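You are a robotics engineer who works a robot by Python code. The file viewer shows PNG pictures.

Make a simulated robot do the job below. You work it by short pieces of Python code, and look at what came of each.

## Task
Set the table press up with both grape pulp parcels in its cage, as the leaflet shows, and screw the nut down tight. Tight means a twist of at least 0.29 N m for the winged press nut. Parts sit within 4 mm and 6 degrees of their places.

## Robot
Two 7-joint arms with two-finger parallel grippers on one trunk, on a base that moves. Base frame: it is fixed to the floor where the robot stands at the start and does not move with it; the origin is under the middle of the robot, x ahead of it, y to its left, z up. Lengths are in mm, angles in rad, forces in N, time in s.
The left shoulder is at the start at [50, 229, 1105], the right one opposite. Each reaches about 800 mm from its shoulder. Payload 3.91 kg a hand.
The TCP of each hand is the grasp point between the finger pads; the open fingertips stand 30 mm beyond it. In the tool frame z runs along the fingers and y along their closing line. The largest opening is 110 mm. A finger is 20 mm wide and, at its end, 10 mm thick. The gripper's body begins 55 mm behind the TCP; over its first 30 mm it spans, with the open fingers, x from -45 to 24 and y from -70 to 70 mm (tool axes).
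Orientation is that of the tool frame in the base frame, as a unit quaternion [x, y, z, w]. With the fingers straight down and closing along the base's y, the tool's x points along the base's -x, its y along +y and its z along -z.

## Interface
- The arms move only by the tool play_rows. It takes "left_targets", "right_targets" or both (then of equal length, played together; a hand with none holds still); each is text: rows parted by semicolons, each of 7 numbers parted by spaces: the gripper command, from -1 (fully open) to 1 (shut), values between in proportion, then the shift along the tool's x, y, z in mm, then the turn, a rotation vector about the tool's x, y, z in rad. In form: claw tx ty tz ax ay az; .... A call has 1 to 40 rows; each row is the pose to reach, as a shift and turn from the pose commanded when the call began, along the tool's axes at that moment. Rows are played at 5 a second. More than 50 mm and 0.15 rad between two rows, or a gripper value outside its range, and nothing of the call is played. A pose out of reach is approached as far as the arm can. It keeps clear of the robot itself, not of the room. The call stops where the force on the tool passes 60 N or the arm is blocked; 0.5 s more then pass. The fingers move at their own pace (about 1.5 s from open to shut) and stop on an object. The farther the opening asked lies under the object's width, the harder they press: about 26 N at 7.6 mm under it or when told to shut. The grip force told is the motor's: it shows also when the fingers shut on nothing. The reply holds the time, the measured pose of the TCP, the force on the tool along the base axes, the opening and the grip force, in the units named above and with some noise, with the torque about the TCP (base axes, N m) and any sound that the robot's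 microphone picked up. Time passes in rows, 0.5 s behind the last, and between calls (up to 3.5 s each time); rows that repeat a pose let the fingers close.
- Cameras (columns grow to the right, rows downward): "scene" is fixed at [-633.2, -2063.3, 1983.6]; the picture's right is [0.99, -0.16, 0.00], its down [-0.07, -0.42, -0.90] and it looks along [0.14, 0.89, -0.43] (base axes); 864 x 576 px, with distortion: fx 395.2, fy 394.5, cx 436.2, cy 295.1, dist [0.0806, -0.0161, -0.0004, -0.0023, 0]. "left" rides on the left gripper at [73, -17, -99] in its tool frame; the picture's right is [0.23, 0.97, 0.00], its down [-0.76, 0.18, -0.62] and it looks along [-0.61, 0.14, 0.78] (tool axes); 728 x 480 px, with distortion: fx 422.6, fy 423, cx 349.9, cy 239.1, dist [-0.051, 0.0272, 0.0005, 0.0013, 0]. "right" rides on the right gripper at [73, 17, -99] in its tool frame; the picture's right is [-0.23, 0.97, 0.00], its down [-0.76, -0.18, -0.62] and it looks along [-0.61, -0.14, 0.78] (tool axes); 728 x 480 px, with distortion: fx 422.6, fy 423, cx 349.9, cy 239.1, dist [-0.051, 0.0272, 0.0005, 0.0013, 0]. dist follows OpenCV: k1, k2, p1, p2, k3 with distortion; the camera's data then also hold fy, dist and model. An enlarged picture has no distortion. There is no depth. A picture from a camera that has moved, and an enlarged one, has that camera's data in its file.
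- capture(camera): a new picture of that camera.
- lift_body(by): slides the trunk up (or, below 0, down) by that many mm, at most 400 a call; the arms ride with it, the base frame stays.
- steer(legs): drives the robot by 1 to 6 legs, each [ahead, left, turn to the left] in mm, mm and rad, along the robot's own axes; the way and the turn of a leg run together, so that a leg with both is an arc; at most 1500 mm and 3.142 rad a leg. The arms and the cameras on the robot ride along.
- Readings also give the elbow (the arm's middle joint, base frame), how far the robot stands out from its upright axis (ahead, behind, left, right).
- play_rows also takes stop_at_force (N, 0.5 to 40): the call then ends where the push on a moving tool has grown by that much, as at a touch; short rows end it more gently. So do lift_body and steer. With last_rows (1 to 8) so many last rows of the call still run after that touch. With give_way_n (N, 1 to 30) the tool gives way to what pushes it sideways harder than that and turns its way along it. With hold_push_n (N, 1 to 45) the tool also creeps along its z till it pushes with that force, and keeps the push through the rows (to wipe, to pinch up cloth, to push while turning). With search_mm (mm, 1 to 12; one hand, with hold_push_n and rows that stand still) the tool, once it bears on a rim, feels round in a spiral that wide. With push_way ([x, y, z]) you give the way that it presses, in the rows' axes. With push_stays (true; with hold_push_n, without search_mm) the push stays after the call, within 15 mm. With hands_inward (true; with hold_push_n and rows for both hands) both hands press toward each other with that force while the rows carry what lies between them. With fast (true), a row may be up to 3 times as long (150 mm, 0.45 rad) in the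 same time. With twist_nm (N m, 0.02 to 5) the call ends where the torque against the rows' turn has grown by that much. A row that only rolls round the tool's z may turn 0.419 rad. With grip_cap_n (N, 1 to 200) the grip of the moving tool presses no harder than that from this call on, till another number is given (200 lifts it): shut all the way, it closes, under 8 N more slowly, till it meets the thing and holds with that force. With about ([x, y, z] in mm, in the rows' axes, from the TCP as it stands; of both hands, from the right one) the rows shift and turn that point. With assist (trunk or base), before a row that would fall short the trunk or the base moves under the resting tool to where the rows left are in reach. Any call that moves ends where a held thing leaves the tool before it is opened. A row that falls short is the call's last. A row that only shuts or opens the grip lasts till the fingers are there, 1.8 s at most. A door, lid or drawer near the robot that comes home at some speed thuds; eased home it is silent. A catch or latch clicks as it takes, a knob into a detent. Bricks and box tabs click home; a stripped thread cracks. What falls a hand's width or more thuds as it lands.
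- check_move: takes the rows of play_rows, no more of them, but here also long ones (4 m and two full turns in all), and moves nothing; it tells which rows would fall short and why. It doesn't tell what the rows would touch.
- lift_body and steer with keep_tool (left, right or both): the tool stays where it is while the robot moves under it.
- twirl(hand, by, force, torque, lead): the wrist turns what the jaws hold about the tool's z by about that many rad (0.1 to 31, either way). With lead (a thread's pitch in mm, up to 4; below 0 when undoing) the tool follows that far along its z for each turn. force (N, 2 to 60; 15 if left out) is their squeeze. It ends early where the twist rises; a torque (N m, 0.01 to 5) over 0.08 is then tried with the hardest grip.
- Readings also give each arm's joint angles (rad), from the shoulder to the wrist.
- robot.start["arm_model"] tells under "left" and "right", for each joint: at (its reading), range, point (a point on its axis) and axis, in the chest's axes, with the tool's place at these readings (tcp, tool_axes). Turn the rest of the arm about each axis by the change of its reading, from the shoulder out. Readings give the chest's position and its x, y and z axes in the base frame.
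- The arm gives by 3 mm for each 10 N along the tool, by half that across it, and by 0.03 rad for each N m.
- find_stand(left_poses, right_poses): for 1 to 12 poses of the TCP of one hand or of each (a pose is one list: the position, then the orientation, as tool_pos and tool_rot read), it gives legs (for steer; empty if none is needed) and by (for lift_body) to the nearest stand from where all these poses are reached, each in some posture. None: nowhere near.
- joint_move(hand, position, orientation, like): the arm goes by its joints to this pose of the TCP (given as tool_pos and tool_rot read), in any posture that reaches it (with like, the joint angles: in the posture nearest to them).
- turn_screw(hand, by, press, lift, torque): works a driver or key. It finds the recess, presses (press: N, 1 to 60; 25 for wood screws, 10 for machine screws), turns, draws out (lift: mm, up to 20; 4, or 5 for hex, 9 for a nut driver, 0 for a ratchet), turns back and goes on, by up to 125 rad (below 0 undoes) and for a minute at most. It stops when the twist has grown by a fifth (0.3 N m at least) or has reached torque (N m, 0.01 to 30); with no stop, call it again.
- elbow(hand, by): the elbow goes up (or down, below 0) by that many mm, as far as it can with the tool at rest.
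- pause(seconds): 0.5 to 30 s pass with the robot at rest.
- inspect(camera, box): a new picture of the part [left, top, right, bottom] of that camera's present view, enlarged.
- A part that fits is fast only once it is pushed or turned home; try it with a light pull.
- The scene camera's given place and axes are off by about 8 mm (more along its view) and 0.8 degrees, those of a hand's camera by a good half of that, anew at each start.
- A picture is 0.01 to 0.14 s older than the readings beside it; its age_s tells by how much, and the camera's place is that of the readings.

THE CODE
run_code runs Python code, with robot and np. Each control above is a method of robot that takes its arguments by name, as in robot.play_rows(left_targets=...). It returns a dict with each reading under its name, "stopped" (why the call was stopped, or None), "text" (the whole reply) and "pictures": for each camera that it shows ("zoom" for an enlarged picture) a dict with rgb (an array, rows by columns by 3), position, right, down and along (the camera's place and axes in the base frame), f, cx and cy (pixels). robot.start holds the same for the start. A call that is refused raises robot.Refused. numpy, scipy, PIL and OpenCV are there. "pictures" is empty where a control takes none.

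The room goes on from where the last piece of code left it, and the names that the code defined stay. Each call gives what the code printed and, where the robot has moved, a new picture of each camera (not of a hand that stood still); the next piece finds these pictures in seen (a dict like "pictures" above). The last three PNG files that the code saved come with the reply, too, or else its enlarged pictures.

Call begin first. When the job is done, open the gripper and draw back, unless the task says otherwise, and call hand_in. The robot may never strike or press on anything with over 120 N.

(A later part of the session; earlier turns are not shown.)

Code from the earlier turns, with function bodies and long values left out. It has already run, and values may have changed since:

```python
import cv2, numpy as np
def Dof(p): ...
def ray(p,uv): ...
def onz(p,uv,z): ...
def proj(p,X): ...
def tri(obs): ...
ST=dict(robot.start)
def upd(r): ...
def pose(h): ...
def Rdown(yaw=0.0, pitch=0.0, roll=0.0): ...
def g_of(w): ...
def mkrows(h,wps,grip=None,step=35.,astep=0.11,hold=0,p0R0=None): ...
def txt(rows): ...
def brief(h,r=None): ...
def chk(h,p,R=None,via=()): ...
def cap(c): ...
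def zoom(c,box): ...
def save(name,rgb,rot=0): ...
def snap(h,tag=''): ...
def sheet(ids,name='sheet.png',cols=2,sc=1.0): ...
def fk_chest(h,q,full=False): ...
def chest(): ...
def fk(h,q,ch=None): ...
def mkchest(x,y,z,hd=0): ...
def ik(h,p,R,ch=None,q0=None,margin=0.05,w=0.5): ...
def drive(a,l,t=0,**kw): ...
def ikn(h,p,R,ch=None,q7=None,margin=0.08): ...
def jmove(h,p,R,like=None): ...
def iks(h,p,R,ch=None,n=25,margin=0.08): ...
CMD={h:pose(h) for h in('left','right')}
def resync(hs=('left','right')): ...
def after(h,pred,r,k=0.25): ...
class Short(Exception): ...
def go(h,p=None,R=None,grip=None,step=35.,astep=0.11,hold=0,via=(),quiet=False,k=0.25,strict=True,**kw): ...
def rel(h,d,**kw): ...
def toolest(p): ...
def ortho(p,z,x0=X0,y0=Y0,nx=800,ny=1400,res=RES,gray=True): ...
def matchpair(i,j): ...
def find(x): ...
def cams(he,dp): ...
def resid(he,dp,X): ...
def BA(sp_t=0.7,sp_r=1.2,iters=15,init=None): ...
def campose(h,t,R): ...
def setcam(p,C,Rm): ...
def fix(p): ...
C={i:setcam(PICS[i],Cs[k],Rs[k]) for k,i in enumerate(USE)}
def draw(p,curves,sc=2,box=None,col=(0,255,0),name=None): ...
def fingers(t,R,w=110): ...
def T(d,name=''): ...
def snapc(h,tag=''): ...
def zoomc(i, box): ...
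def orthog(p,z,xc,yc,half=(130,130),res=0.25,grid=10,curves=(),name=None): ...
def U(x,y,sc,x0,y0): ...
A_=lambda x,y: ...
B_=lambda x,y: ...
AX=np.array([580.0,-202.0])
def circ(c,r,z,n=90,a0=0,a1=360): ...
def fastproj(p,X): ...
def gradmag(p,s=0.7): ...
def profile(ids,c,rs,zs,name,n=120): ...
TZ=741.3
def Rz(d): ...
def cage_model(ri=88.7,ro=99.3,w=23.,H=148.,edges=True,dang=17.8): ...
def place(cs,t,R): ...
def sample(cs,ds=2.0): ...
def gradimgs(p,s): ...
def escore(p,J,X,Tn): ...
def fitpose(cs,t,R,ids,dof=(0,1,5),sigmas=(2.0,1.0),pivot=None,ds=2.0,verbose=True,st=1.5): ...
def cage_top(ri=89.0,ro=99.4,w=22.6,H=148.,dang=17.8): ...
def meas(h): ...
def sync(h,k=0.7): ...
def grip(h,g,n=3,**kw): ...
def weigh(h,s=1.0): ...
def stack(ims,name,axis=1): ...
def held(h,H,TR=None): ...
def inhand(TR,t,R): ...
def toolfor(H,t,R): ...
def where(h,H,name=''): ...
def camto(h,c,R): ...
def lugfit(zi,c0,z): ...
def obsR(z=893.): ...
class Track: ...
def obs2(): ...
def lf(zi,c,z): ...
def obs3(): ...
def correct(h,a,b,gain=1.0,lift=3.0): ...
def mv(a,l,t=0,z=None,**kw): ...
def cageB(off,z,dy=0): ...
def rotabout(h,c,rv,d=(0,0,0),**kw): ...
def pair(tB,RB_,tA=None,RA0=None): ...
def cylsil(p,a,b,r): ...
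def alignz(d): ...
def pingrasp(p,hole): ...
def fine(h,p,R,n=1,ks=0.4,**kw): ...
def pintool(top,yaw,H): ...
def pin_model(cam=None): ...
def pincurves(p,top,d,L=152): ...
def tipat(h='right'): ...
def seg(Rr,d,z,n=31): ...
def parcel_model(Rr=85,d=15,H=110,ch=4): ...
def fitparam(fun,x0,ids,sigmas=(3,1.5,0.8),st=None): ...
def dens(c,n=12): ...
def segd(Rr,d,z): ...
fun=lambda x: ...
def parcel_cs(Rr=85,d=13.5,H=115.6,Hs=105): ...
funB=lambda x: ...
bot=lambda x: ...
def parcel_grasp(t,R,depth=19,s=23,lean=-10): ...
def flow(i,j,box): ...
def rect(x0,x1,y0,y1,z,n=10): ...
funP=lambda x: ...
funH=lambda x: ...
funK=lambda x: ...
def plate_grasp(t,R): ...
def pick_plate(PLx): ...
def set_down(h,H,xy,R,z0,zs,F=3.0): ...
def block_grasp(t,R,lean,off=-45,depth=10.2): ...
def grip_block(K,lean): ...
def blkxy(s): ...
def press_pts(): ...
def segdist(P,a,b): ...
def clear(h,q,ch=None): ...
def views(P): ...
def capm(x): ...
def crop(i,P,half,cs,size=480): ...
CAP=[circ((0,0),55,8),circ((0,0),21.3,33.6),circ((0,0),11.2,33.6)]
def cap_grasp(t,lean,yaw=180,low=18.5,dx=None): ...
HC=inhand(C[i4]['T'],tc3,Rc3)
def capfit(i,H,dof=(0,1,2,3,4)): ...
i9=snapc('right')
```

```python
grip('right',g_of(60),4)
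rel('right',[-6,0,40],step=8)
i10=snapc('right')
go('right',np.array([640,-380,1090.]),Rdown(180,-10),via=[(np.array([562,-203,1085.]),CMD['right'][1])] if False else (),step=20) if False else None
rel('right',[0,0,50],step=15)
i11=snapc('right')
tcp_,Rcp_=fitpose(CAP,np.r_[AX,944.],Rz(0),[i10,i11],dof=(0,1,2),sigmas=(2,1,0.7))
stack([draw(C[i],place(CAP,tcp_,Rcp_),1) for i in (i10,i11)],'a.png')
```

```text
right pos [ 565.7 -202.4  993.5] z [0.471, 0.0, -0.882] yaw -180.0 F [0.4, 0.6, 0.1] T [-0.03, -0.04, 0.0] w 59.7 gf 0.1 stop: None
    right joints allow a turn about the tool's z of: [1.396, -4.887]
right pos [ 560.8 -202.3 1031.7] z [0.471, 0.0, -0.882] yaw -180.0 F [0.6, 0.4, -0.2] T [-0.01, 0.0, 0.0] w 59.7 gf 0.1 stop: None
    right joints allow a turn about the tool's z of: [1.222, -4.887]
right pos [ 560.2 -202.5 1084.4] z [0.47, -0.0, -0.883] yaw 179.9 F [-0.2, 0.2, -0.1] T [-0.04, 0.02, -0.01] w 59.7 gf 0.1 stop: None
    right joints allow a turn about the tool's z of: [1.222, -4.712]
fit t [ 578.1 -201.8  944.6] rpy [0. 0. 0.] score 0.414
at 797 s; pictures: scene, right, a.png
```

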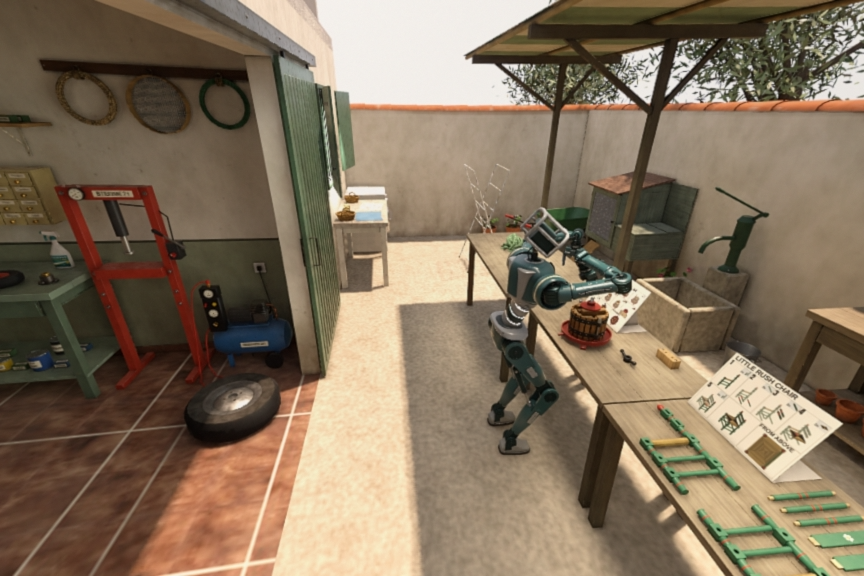

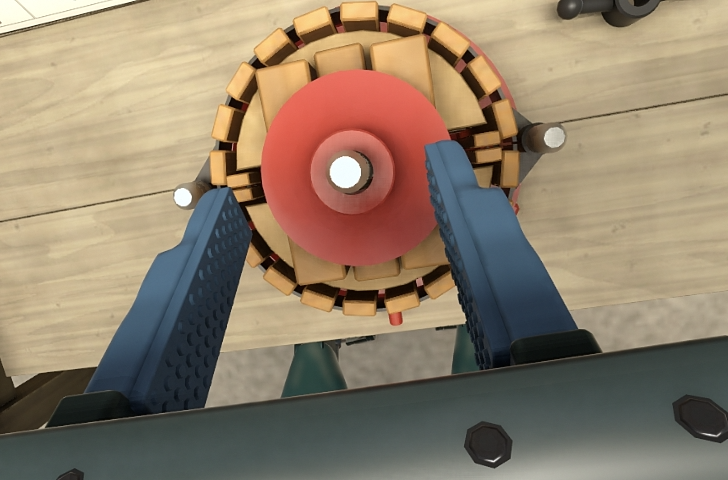

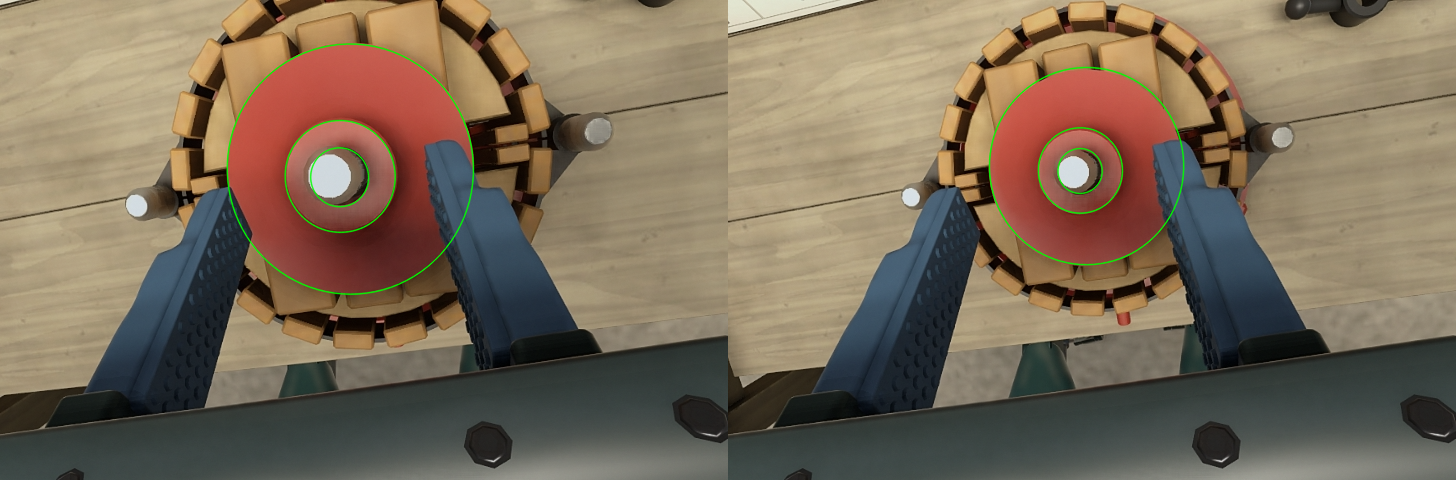

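```python
print([v for v in views([810,-80,800]) if v[-1]>500])
print([v for v in views([830,0,830]) if v[-1]>500])
go('right',np.array([680,-455,1060.]),Rdown(180,-15),grip=g_of(70))
go('right',np.array([670,-455,900.]),Rdown(180,-15))
iN1=snapc('right')
print(clear('right',np.array(ST['right_joint angles'])))
```

```text
[(175, 'left', 388, 60, [539, 321], 2327)]
[(44, 'right', 661, 30, [30, 214], 1000)]
right pos [ 679.9 -454.7 1057.7] z [0.256, 0.004, -0.967] yaw -180.0 F [-0.2, 0.6, -0.8] T [-0.01, 0.0, 0.0] w 69.9 gf 0.1 stop: None
    right joints allow a turn about the tool's z of: [2.094, -3.665]
right pos [ 670.6 -455.2  895.6] z [0.258, 0.002, -0.966] yaw -180.0 F [-0.2, -0.5, -0.2] T [-0.02, 0.01, 0.0] w 69.9 gf 0.0 stop: None
    right joints allow a turn about the tool's z of: [2.094, -3.84]
(156, 106)
at 801 s; pictures: scene, right
```

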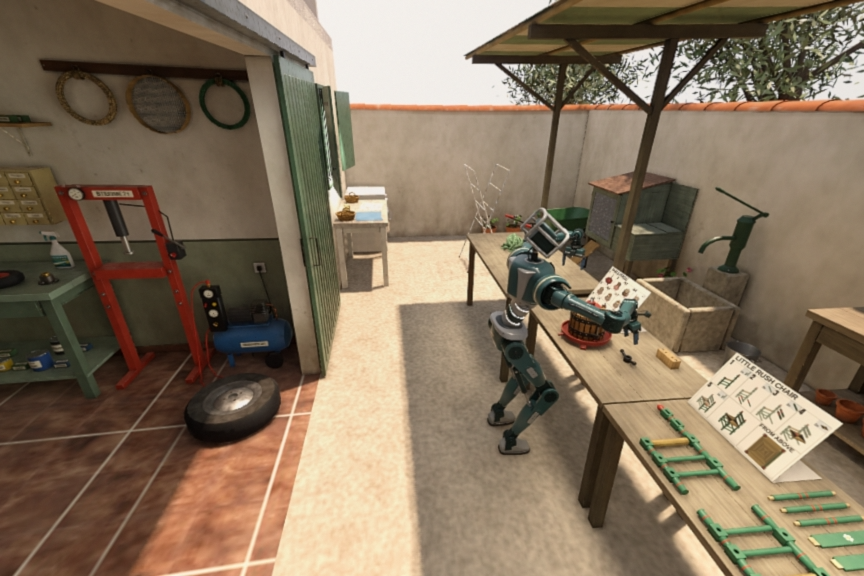

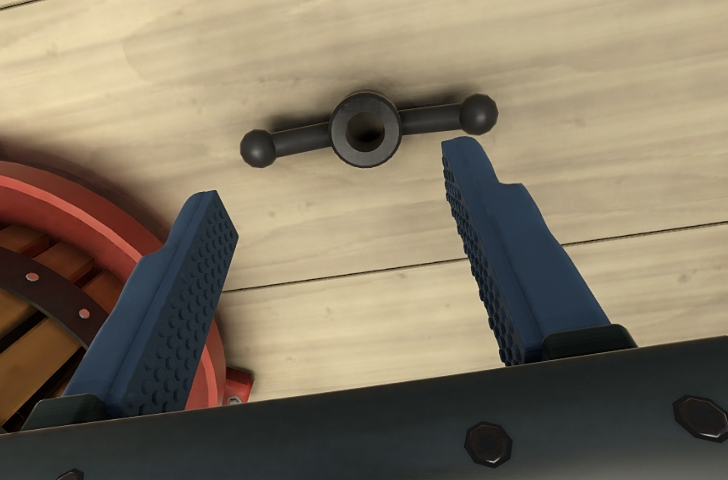

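```python
zs=[i for i,c in C.items() if c['f']>600]
print(zs)
from PIL import Image, ImageDraw
ims=[]
for i in zs[:24]:
    im=Image.fromarray(C[i]['rgb']).resize((243,160)); ImageDraw.Draw(im).text((3,3),str(i),fill=(255,0,255)); ims.append(np.array(im))
while len(ims)%6: ims.append(np.zeros_like(ims[0]))
save('a.png',np.vstack([np.hstack(ims[k:k+6]) for k in range(0,len(ims),6)]))
```

```text
[40, 44, 50, 51, 53, 54, 56, 57, 61, 63, 64, 65, 66, 67, 68, 69, 70, 72, 74, 75, 76, 77, 78, 79, 80, 81, 82, 83, 84, 85, 95, 96, 97, 98, 99, 100, 101, 102, 103, 104, 105, 106, 108, 110, 114, 119, 120, 122, 123, 130, 131, 133, 134, 135, 175, 200, 209]
at 801 s; pictures: a.png
```

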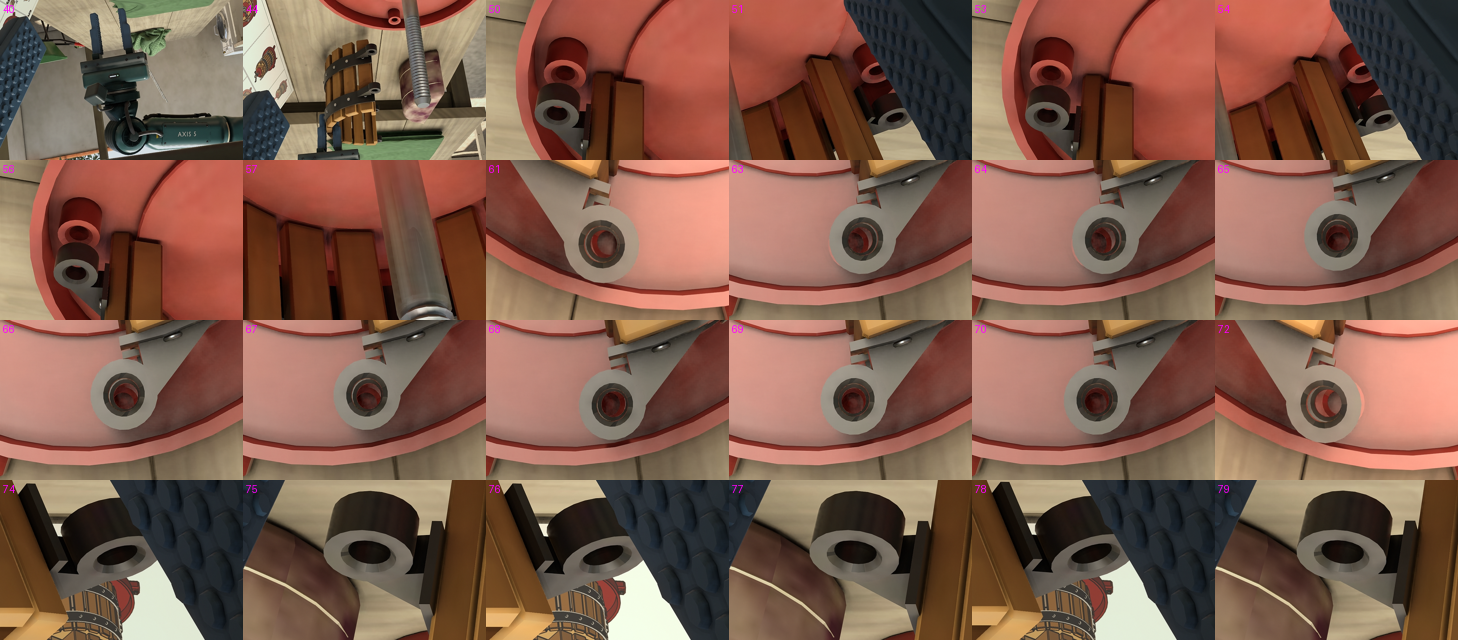

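```python
go('left',np.array([600,130,1060.]),Rdown(110,0))
go('left',np.array([560,110,1010.]),Rdown(5,0))
iLf=snapc('left')
```

```text
left pos [ 600.   129.9 1058.3] z [0.001, 0.004, -1.0] yaw 110.0 F [-0.1, 0.5, -0.5] T [0.0, 0.02, -0.01] w 109.7 gf 0.1 stop: None
    left joints allow a turn about the tool's z of: [2.618, -3.316]
left pos [ 562.3  110.2 1010.2] z [0.002, -0.002, -1.0] yaw 4.7 F [-0.6, -0.2, 0.0] T [-0.04, 0.0, 0.0] w 109.7 gf 0.1 stop: None
    left joints allow a turn about the tool's z of: [0.873, -5.061]
at 809 s; pictures: scene, left
```

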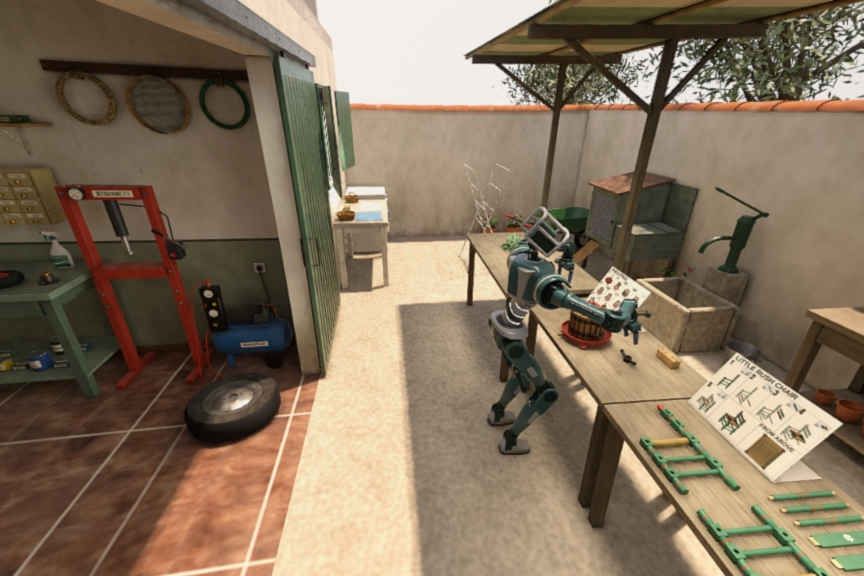

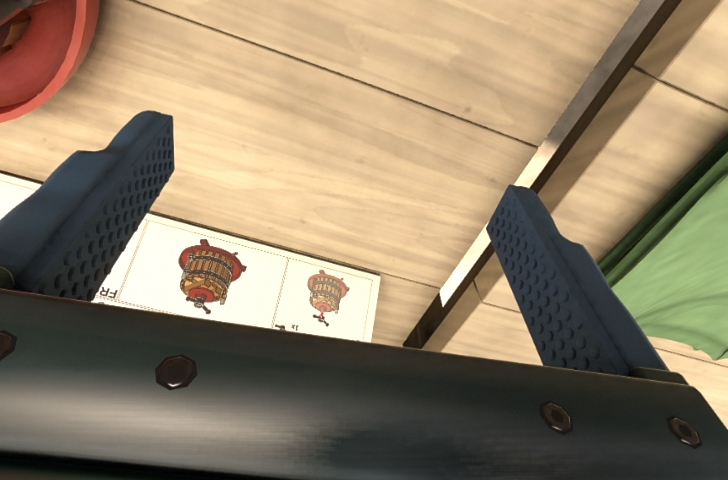

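```python
go('left',np.array([620,110,990.]),Rdown(5,10))
iLf=snapc('left')
P9=onz(C[iLf],(0,0),800) if False else None
pa=np.ravel(proj(C[iLf],np.array([[818,172,790.]]))); print(pa)
```

```text
left pos [622.  108.7 990.7] z [0.171, 0.017, -0.985] yaw 4.7 F [-0.4, 0.6, -0.6] T [0.0, -0.01, -0.02] w 109.7 gf 0.0 stop: None
    left joints allow a turn about the tool's z of: [0.873, -5.061]
[354.91 223.03]
at 809 s; pictures: scene, left
```

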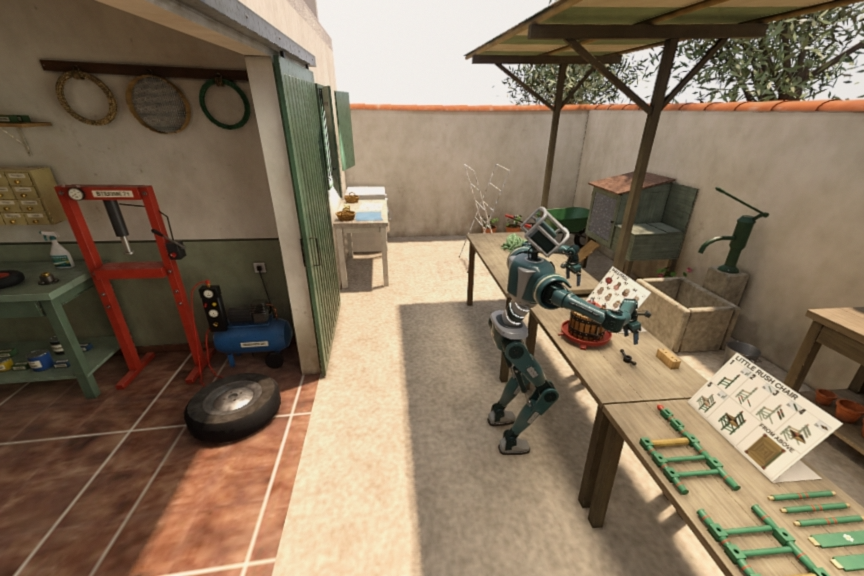

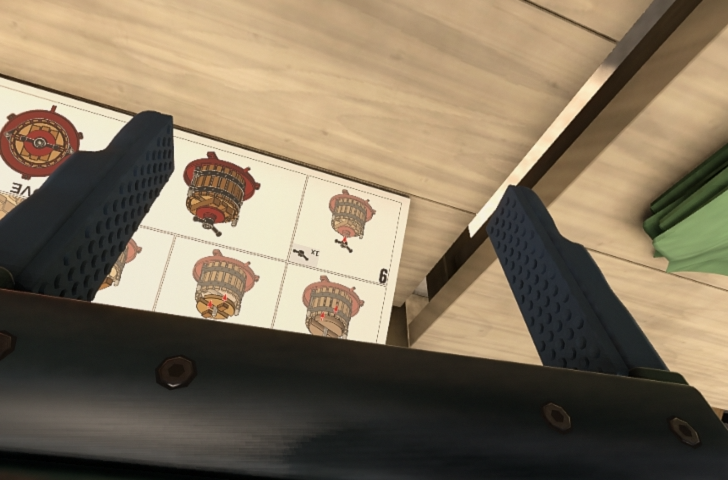

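```python
a=zoomc(iLf,[280,180,400,280]); b=zoomc(iLf,[160,145,290,245]); c_=zoomc(iLf,[0,100,110,190])
save('a.png',np.hstack([C[a]['rgb'][::-1,::-1],C[b]['rgb'][::-1,::-1]]))
save('b.png',C[c_]['rgb'][::-1,::-1].copy())
```

```text
at 809 s; pictures: a.png, b.png
```

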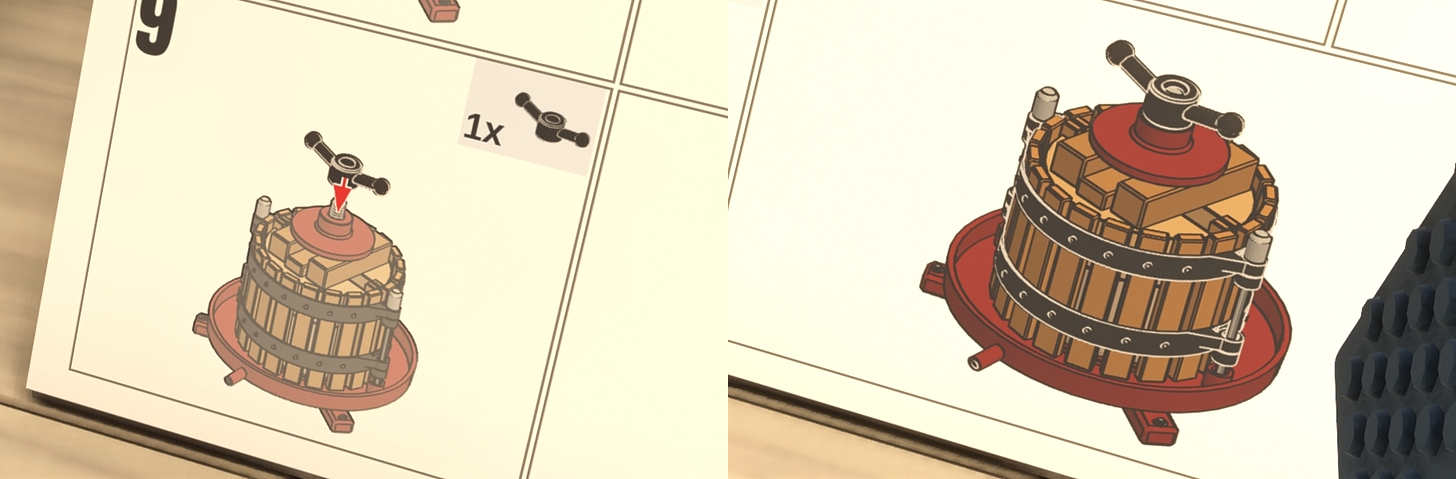

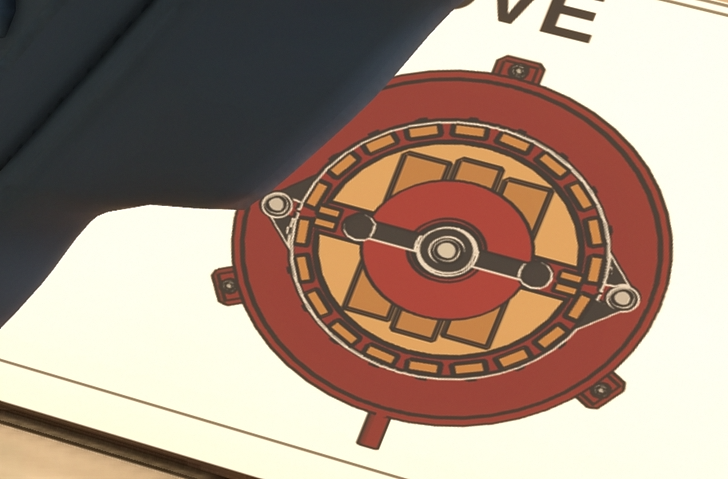

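```python
go('left',np.array([560,130,1080.]),Rdown(5,0))
go('right',np.array([679,-490,880.]),Rdown(266.7,0))
iN2=snapc('right')
go('right',np.array([679,-464,850.]),Rdown(266.7,0))
iN3=snapc('right')
def ballsil(c,P,r,n=40):
    d=np.array(P)-c['position']; L=np.linalg.norm(d); d=d/L
    u=np.cross(d,[0.3,0.5,0.8]); u/=np.linalg.norm(u); v=np.cross(d,u)
    rr=r*np.sqrt(1-(r/L)**2); cc=np.array(P)-d*r*r/L
    a=np.linspace(0,2*np.pi,n)
    return cc+rr*(np.outer(np.cos(a),u)+np.outer(np.sin(a),v))
def hubm(x):
    cx,cy,R2,z2,R3=x
    return [circ((cx,cy),R2,TZ+z2),circ((cx,cy),R3,TZ+z2)]
ids=[iN1,iN2,iN3]
xn=fitparam(hubm,[678.8,-464.2,19,29,10.5],ids,sigmas=(3,1.5,0.8))
stack([crop(i,[xn[0],xn[1],765],75,hubm(xn),500) for i in ids],'a.png')
```

```text
left pos [ 561.   128.1 1081.5] z [0.006, -0.002, -1.0] yaw 5.0 F [-0.6, 0.6, 0.1] T [0.0, 0.0, 0.03] w 109.7 gf 0.0 stop: None
    left joints allow a turn about the tool's z of: [0.873, -5.061]
right pos [ 679.7 -488.6  879.6] z [0.0, 0.006, -1.0] yaw -93.4 F [0.2, -0.2, 0.5] T [0.03, 0.03, 0.01] w 69.9 gf 0.0 stop: None
    right joints allow a turn about the tool's z of: [3.84, -2.094]
right pos [ 679.8 -465.1  848.3] z [-0.001, 0.007, -1.0] yaw -93.3 F [-0.3, -0.6, 0.3] T [0.03, 0.01, 0.0] w 69.9 gf 0.1 stop: None
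    right joints allow a turn about the tool's z of: [3.84, -2.094]
[ 679.04 -463.99   19.86   27.41   10.57] score 0.528
at 815 s; pictures: scene, right, left, a.png
```

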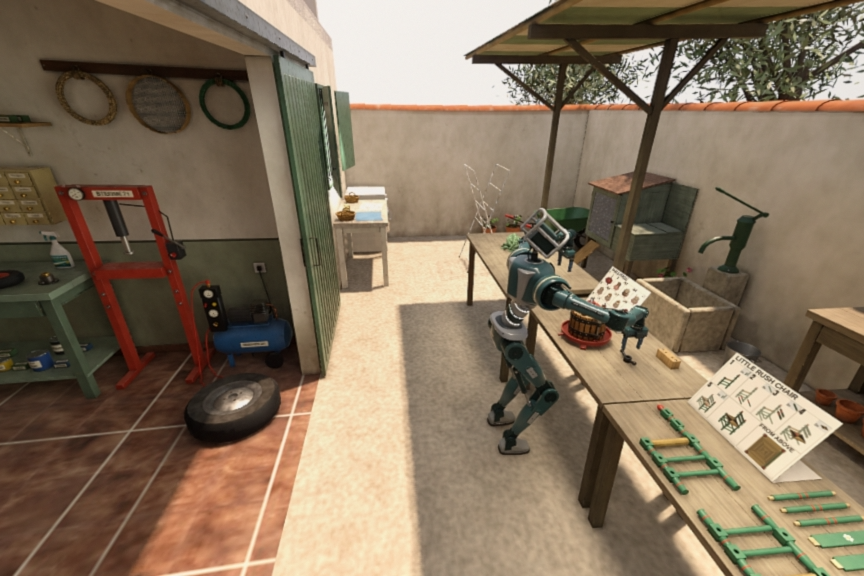

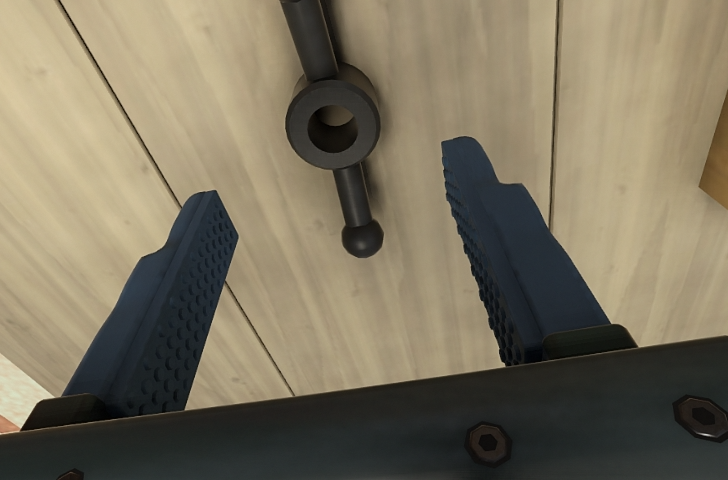

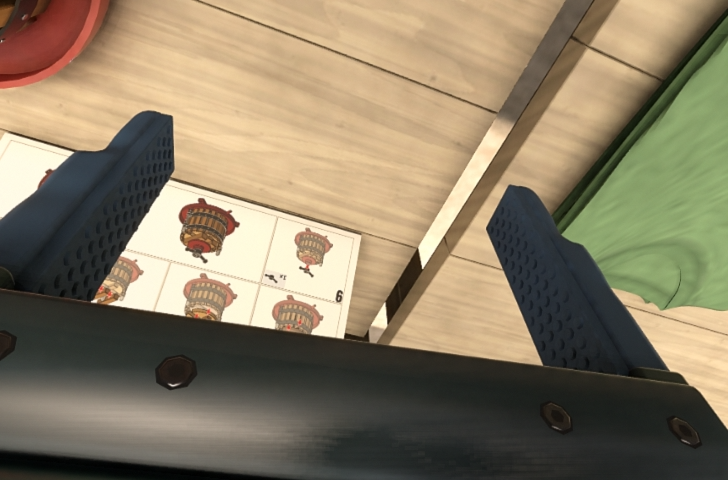

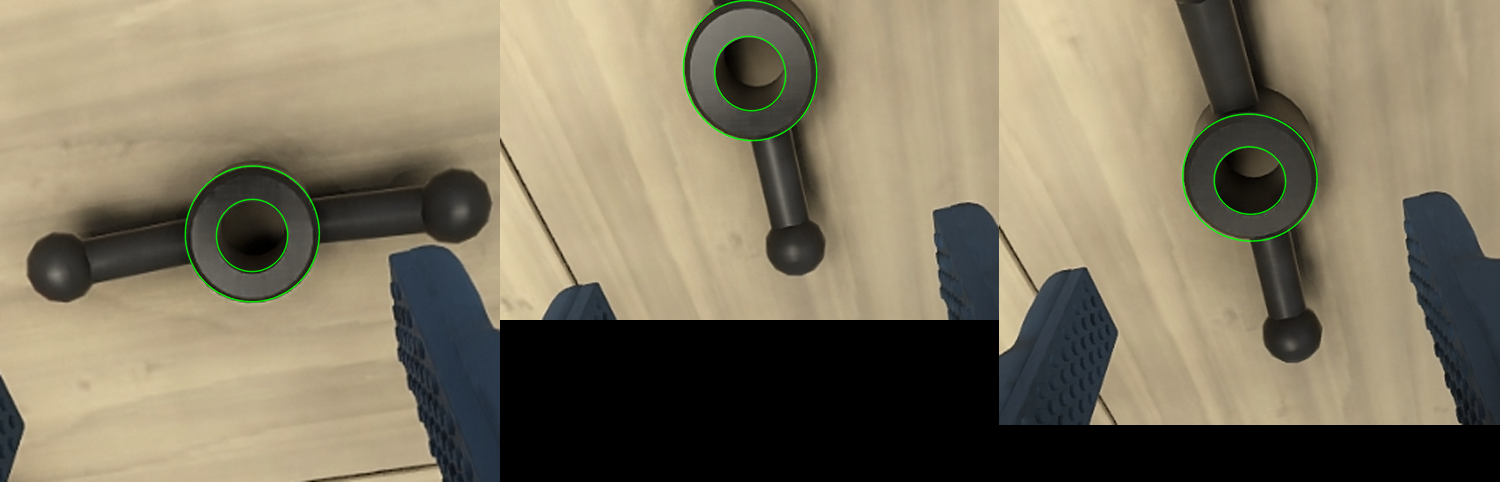

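```python
b1=onz(C[iN1],(257.5,148),TZ+28.5); b2=onz(C[iN1],(478,114.5),TZ+28.5); b3=onz(C[iN3],(362.5,238),TZ+28.5)
print(b1,b2,b3)
wy=np.degrees(np.arctan2(b1[1]-b2[1],b1[0]-b2[0])); print('wing yaw',wy)
NUT=[circ((0,0),19.9,27.5),circ((0,0),10.55,27.7)]
NUTV=NUT+[circ((59.7,0),10,28.5),circ((-59.7,0),10,28.5),circ((0,0),10.55,0)]
tn=np.array([xn[0],xn[1],TZ]); Rn=Rz(wy+180)
nR=Rdown(wy+180,0); npos=tn+[0,0,36]
go('right',npos+[0,0,40],nR,grip=g_of(54),step=12)
fine('right',npos+[0,0,20],nR,step=4,stop_at_force=3)
fine('right',npos,nR,step=3,stop_at_force=3)
iN4=snapc('right')
tn2,_=fitpose(NUT,tn,Rn,[iN4],dof=(0,1),sigmas=(2,1,0.7))
print('nut in tool',np.round(inhand(C[iN4]['T'],tn2,Rn)[0],2))
stack([draw(C[iN4],place(NUTV,tn2,Rn),2,(120,0,560,400))],'a.png')
```

```text
[ 682.62 -404.83  769.8 ] [ 675.16 -523.2   769.8 ] [ 676.16 -522.33  769.8 ]
wing yaw 86.39293467765523
right pos [ 679.8 -464.6  816.1] z [-0.003, -0.003, -1.0] yaw -93.4 F [0.0, 0.4, -0.7] T [0.0, 0.0, -0.02] w 53.9 gf 0.1 stop: None
    right joints allow a turn about the tool's z of: [3.84, -2.094]
right at [ 678.9 -462.7  797. ] err [-0.1  1.3 -0.3] rot err deg [-0.16  0.2   0.18] F [0.1, 0.7, 0.2] w 53.9 None
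right at [ 679.1 -463.   777.8] err [0.1 1.  0.5] rot err deg [ 0.26 -0.32  0.21] F [0.3, 0.0, -0.2] w 53.9 None
fit t [ 678.8 -463.4  741.3] rpy [  0.     0.   -93.61] score 0.298
nut in tool [-0.62 -0.47 36.47]
at 819 s; pictures: scene, right, a.png
```

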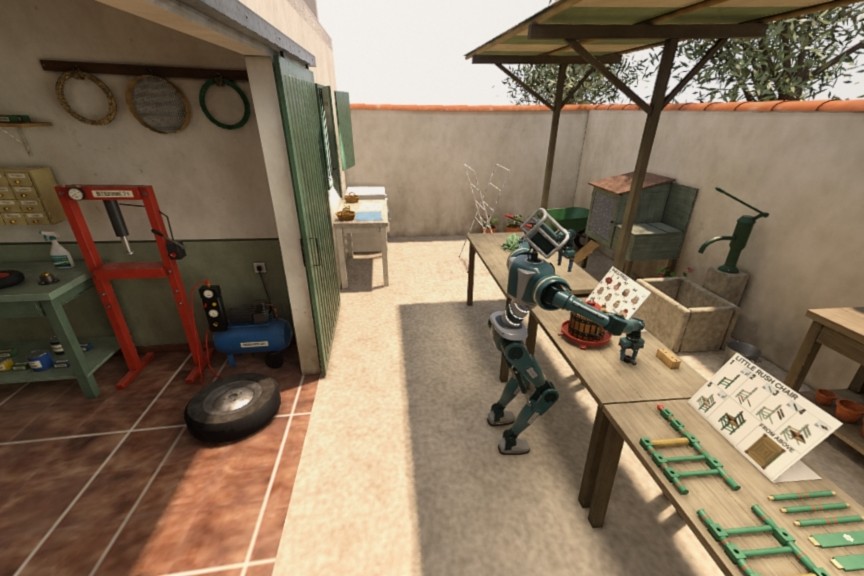

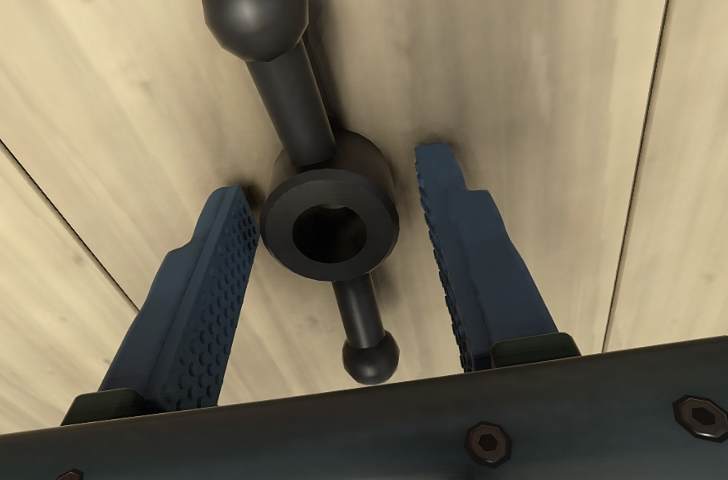

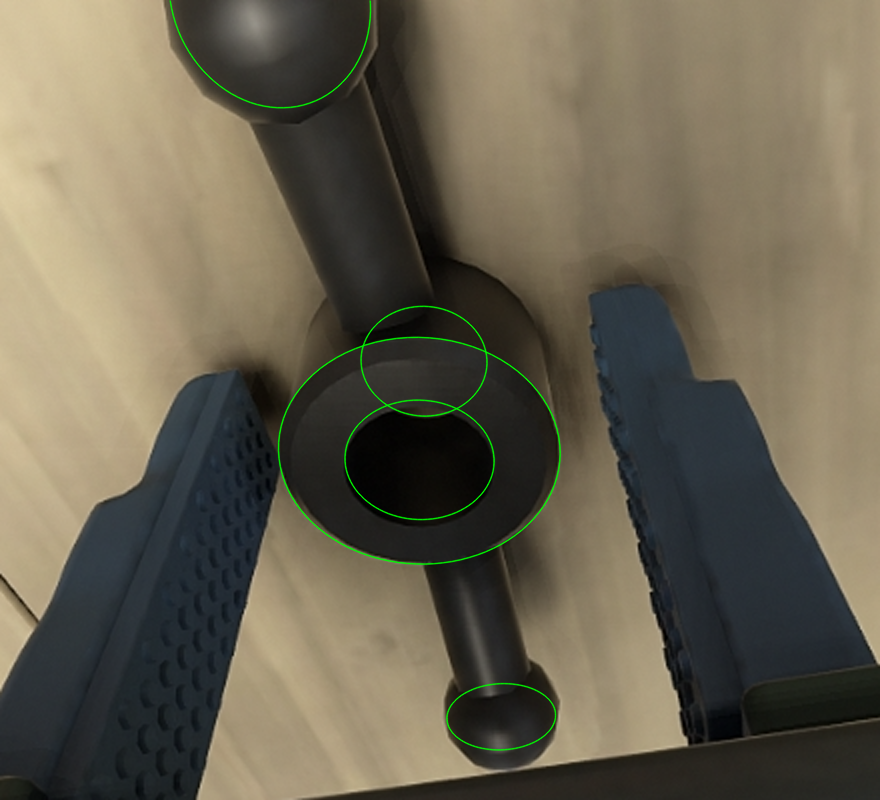

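```python
def hubm2(x):
    cx,cy,R2,z2,R3,z3=x
    return [circ((cx,cy),R2,TZ+z2),circ((cx,cy),R3,TZ+z3)]
xn2=fitparam(hubm2,[679,-463.8,19.9,27.5,10.5,29.3],[iN1,iN2,iN3,iN4],sigmas=(1.5,0.8))
NUT=[circ((0,0),xn2[2],xn2[3]),circ((0,0),xn2[4],xn2[5])]
NUTV=NUT+[circ((59.7,0),10,28.5),circ((-59.7,0),10,28.5),circ((0,0),10.55,0)]
tn2,_=fitpose(NUT,np.r_[xn2[:2],TZ],Rn,[iN4],dof=(0,1),sigmas=(1.5,0.7))
print('nut in tool',np.round(inhand(C[iN4]['T'],tn2,Rn)[0],2))
stack([draw(C[iN4],place(NUTV,tn2,Rn),4,(240,110,420,300)),crop(iN3,[679,-464,765],30,place(NUTV,np.r_[xn2[:2],TZ],Rn),760)],'a.png')
```

```text
[ 678.88 -463.91   19.91   26.55   10.5    28.72] score 0.520
fit t [ 678.6 -463.9  741.3] rpy [  0.     0.   -93.61] score 0.471
nut in tool [-1.1  -0.65 36.47]
at 819 s; pictures: a.png
```

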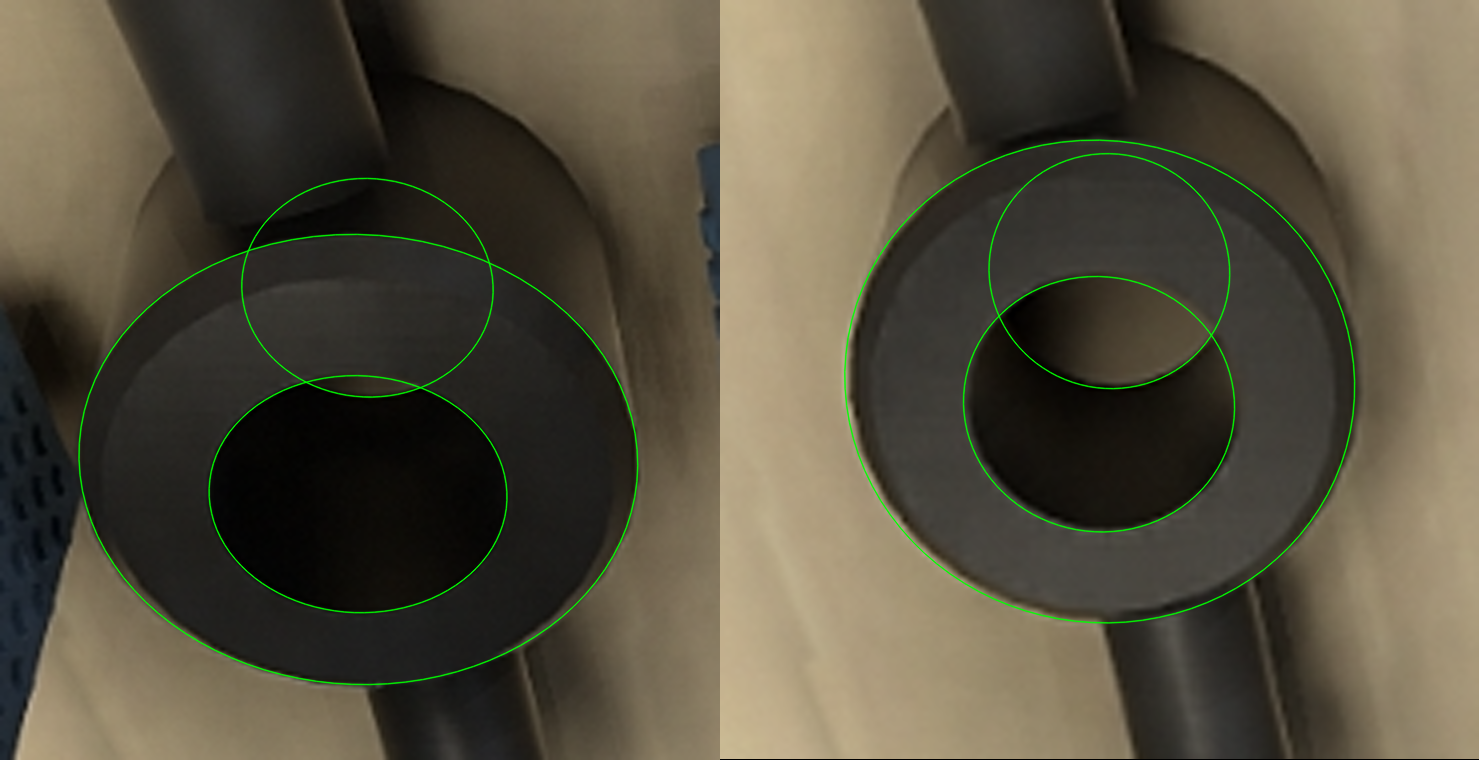

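```python
def nut_in_tool(i,t,R,dof=(0,1)):
    t2,R2=fitpose(NUT,t,R,[i],dof=dof,sigmas=(2.5,1.2,0.7),verbose=False)
    pt,Rt=C[i]['T']
    return t2,Rt.inv().apply(t2+[0,0,14]-pt)
for k_ in range(4):
    i=snapc('right'); t2,d=nut_in_tool(i,tn2,Rn); print(np.round(t2,1),np.round(d,2),np.round(C[i]['T'][0],1))
    if abs(d[0])<0.45 and abs(d[1])<1.0: break
    rel('right',CMD['right'][1].apply([0.8*d[0],0.8*d[1],0]),k=0.0,hold=1,quiet=True)
grip('right',g_of(44),3)
grip('right',1.0,3)
i=snapc('right'); t2,d=nut_in_tool(i,t2,Rn); print(np.round(t2,1),np.round(d,2))
HN=inhand(C[i]['T'],t2,Rn)
rel('right',[0,0,30],step=6,hold=2); weigh('right')
i2=snapc('right')
tt,RR=held('right',HN,C[i2]['T']); print(fitpose(NUT,tt,RR,[i2],dof=(0,1,2),sigmas=(1.5,0.7),verbose=False)[0]-tt)
stack([draw(C[j],place(NUTV,*held('right',HN,C[j]['T'])),2,(180,0,500,400)) for j in (i,i2)],'a.png')
```

```text
[ 678.6 -463.9  741.3] [-1.03 -0.57 22.47] [ 679.1 -463.   777.8]
[ 678.3 -464.4  741.3] [-0.3  -0.59 24.01] [ 678.7 -464.2  779.3]
right pos [ 678.  -466.1  779.9] z [0.007, 0.004, -1.0] yaw -93.5 F [0.4, -0.2, -0.3] T [0.0, -0.01, 0.0] w 43.8 gf 0.0 stop: None
    right joints allow a turn about the tool's z of: [3.84, -2.094]
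right pos [ 677.9 -466.1  779.9] z [0.006, 0.005, -1.0] yaw -93.4 F [-0.4, 0.3, -0.1] T [0.01, -0.02, 0.02] w 37.7 gf 26.1 stop: None
    right joints allow a turn about the tool's z of: [3.84, -2.094]
[ 678.5 -464.3  741.3] [-0.27 -0.19 24.04]
right pos [ 679.  -463.3  808.3] z [0.006, 0.005, -1.0] yaw -93.5 F [0.0, -0.5, -3.8] T [-0.02, -0.02, 0.02] w 37.7 gf 26.0 stop: None
    right joints allow a turn about the tool's z of: [3.84, -2.094]
right mean F [-0.02, 0.07, -3.28] T [-0.01, -0.02, -0.01]
[0.19 0.46 0.77]
at 825 s; pictures: scene, right, a.png
```

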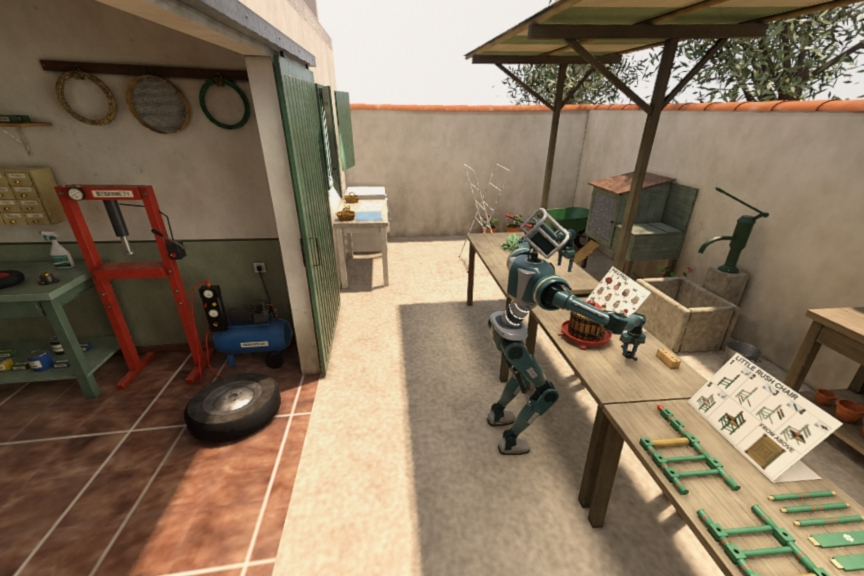

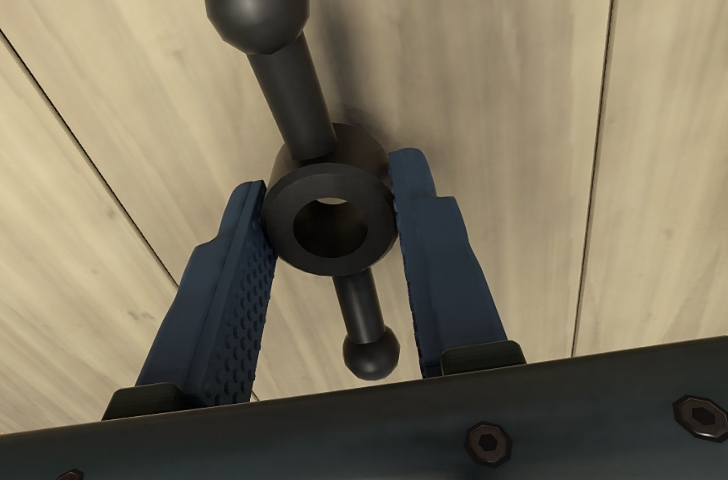

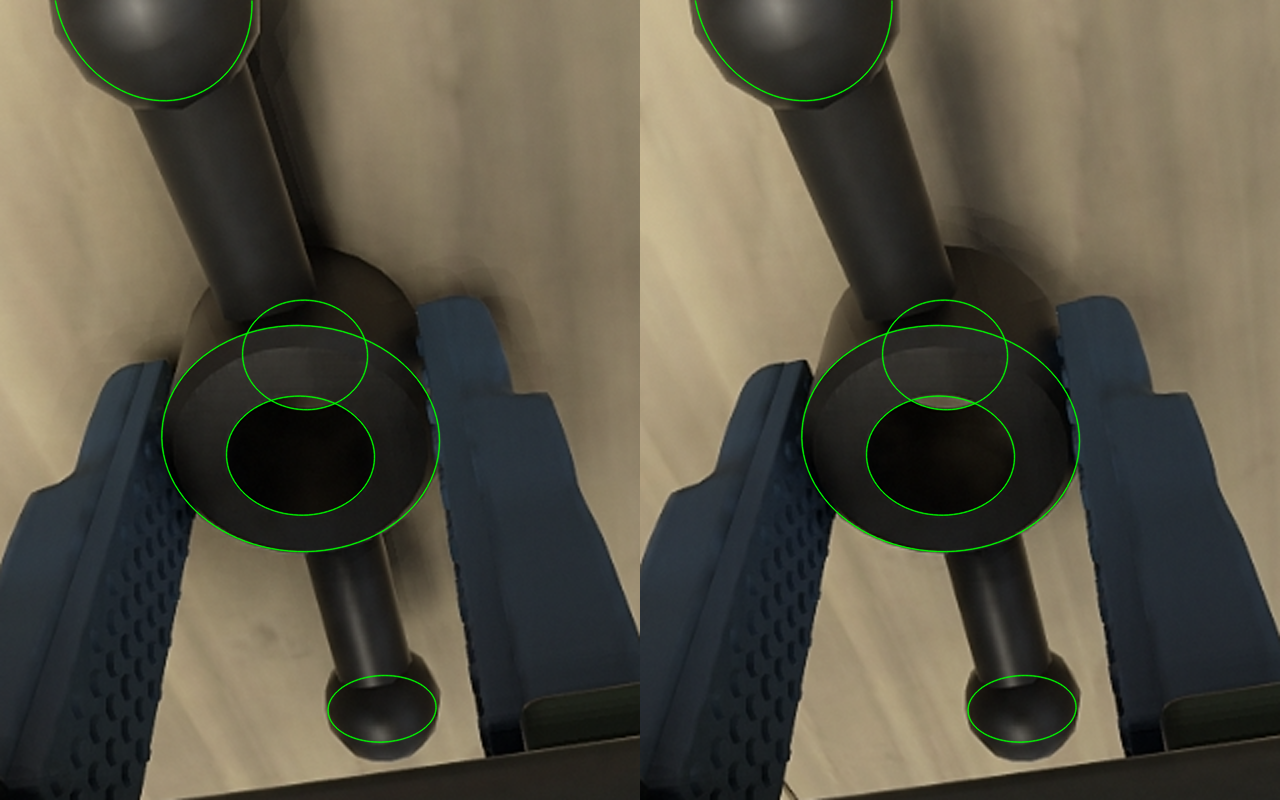

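```python
go('right',np.array([679,-450,1085.]),nR,step=22)
go('right',np.array([AX[0],AX[1],1085.]),nR,step=22)
print(ST['right_joint angles'],ST['right_elbow'])
RL=Rdown(90,42); print(RL.apply([0,0,1]))
pL=np.array([590,0,1020.])
go('left',np.array([590,110,1080.]),Rdown(90,0))
chk('left',pL,RL)
```

```text
right pos [ 678.5 -451.  1087.6] z [0.003, 0.006, -1.0] yaw -93.4 F [0.3, 1.0, -3.3] T [0.03, 0.0, 0.0] w 37.7 gf 26.2 stop: None
    right joints allow a turn about the tool's z of: [3.84, -2.094]
right pos [ 582.8 -200.9 1084.8] z [0.004, -0.002, -1.0] yaw -93.5 F [0.7, -0.5, -3.7] T [-0.01, -0.01, 0.04] w 37.7 gf 26.3 stop: None
    right joints allow a turn about the tool's z of: [3.84, -2.967]
[1.854, 0.361, -1.45, 1.763, -1.269, 1.733, -0.072] [520.9, -489.6, 1223.1]
[ 0.    0.67 -0.74]
left pos [ 591.2  110.5 1079.9] z [-0.003, -0.003, -1.0] yaw 90.2 F [-0.4, 0.3, -0.2] T [0.01, 0.02, 0.0] w 109.7 gf 0.0 stop: None
    left joints allow a turn about the tool's z of: [2.269, -3.665]
left hand would fall short: row 3 (row 3: the arm would meet the other arm; short by 37.0 mm and 0.209 rad; the last pose is in reach with the trunk moved by 50.0 mm; with assist the robot looks for a place from which the rows are in reach)
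at 834 s; pictures: scene, right, left
```

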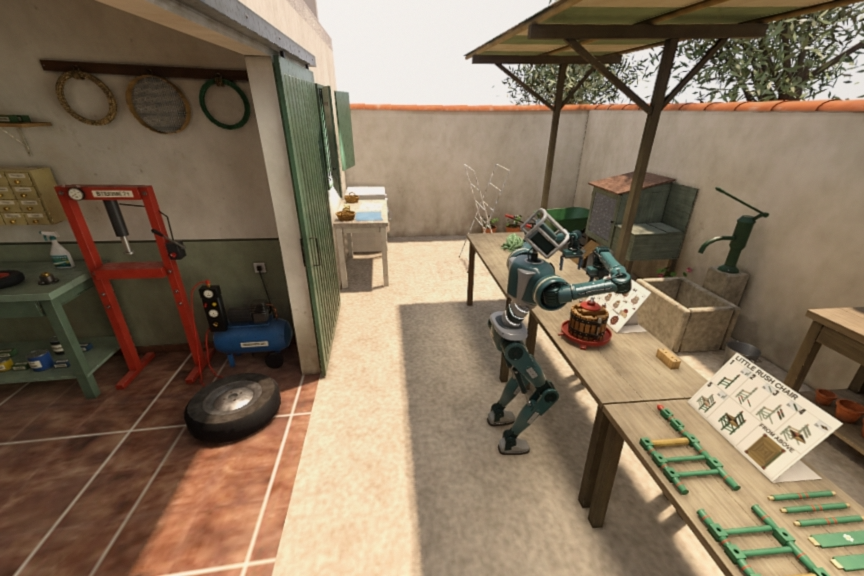

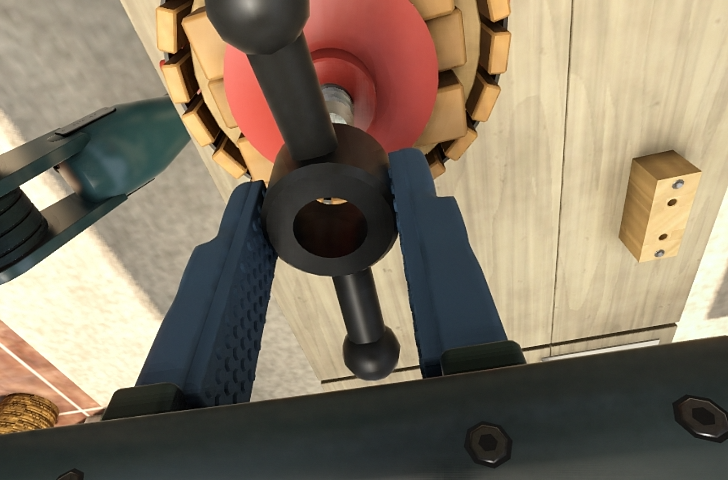

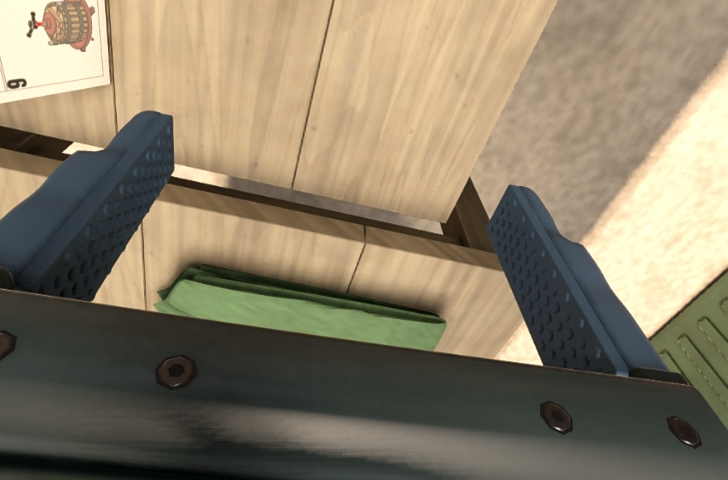

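```python
go('left',np.array([590,110,1080.]),Rdown(180,0),quiet=True)
go('left',np.array([590,110,1080.]),Rdown(262,0))
RL=Rdown(262,42); print(RL.apply([0,0,1]))
pL=np.array([600,10,1020.])
r=chk('left',pL,RL)
if 'every row is in reach' in r['text']:
    go('left',pL,RL,step=20)
```

```text
left pos [ 589.   110.6 1078.4] z [-0.002, -0.004, -1.0] yaw -97.9 F [-1.4, 0.4, -0.5] T [-0.01, -0.03, 0.01] w 109.7 gf 0.0 stop: None
    left joints allow a turn about the tool's z of: [5.236, -0.698]
[-0.09 -0.66 -0.74]
every row is in reach
left pos [ 599.6   10.2 1020.2] z [-0.094, -0.664, -0.742] yaw -97.8 F [0.6, -0.5, -0.1] T [0.0, -0.02, 0.02] w 109.7 gf 0.0 stop: None
    left joints allow a turn about the tool's z of: [5.236, -0.873]
at 842 s; pictures: scene, left
```

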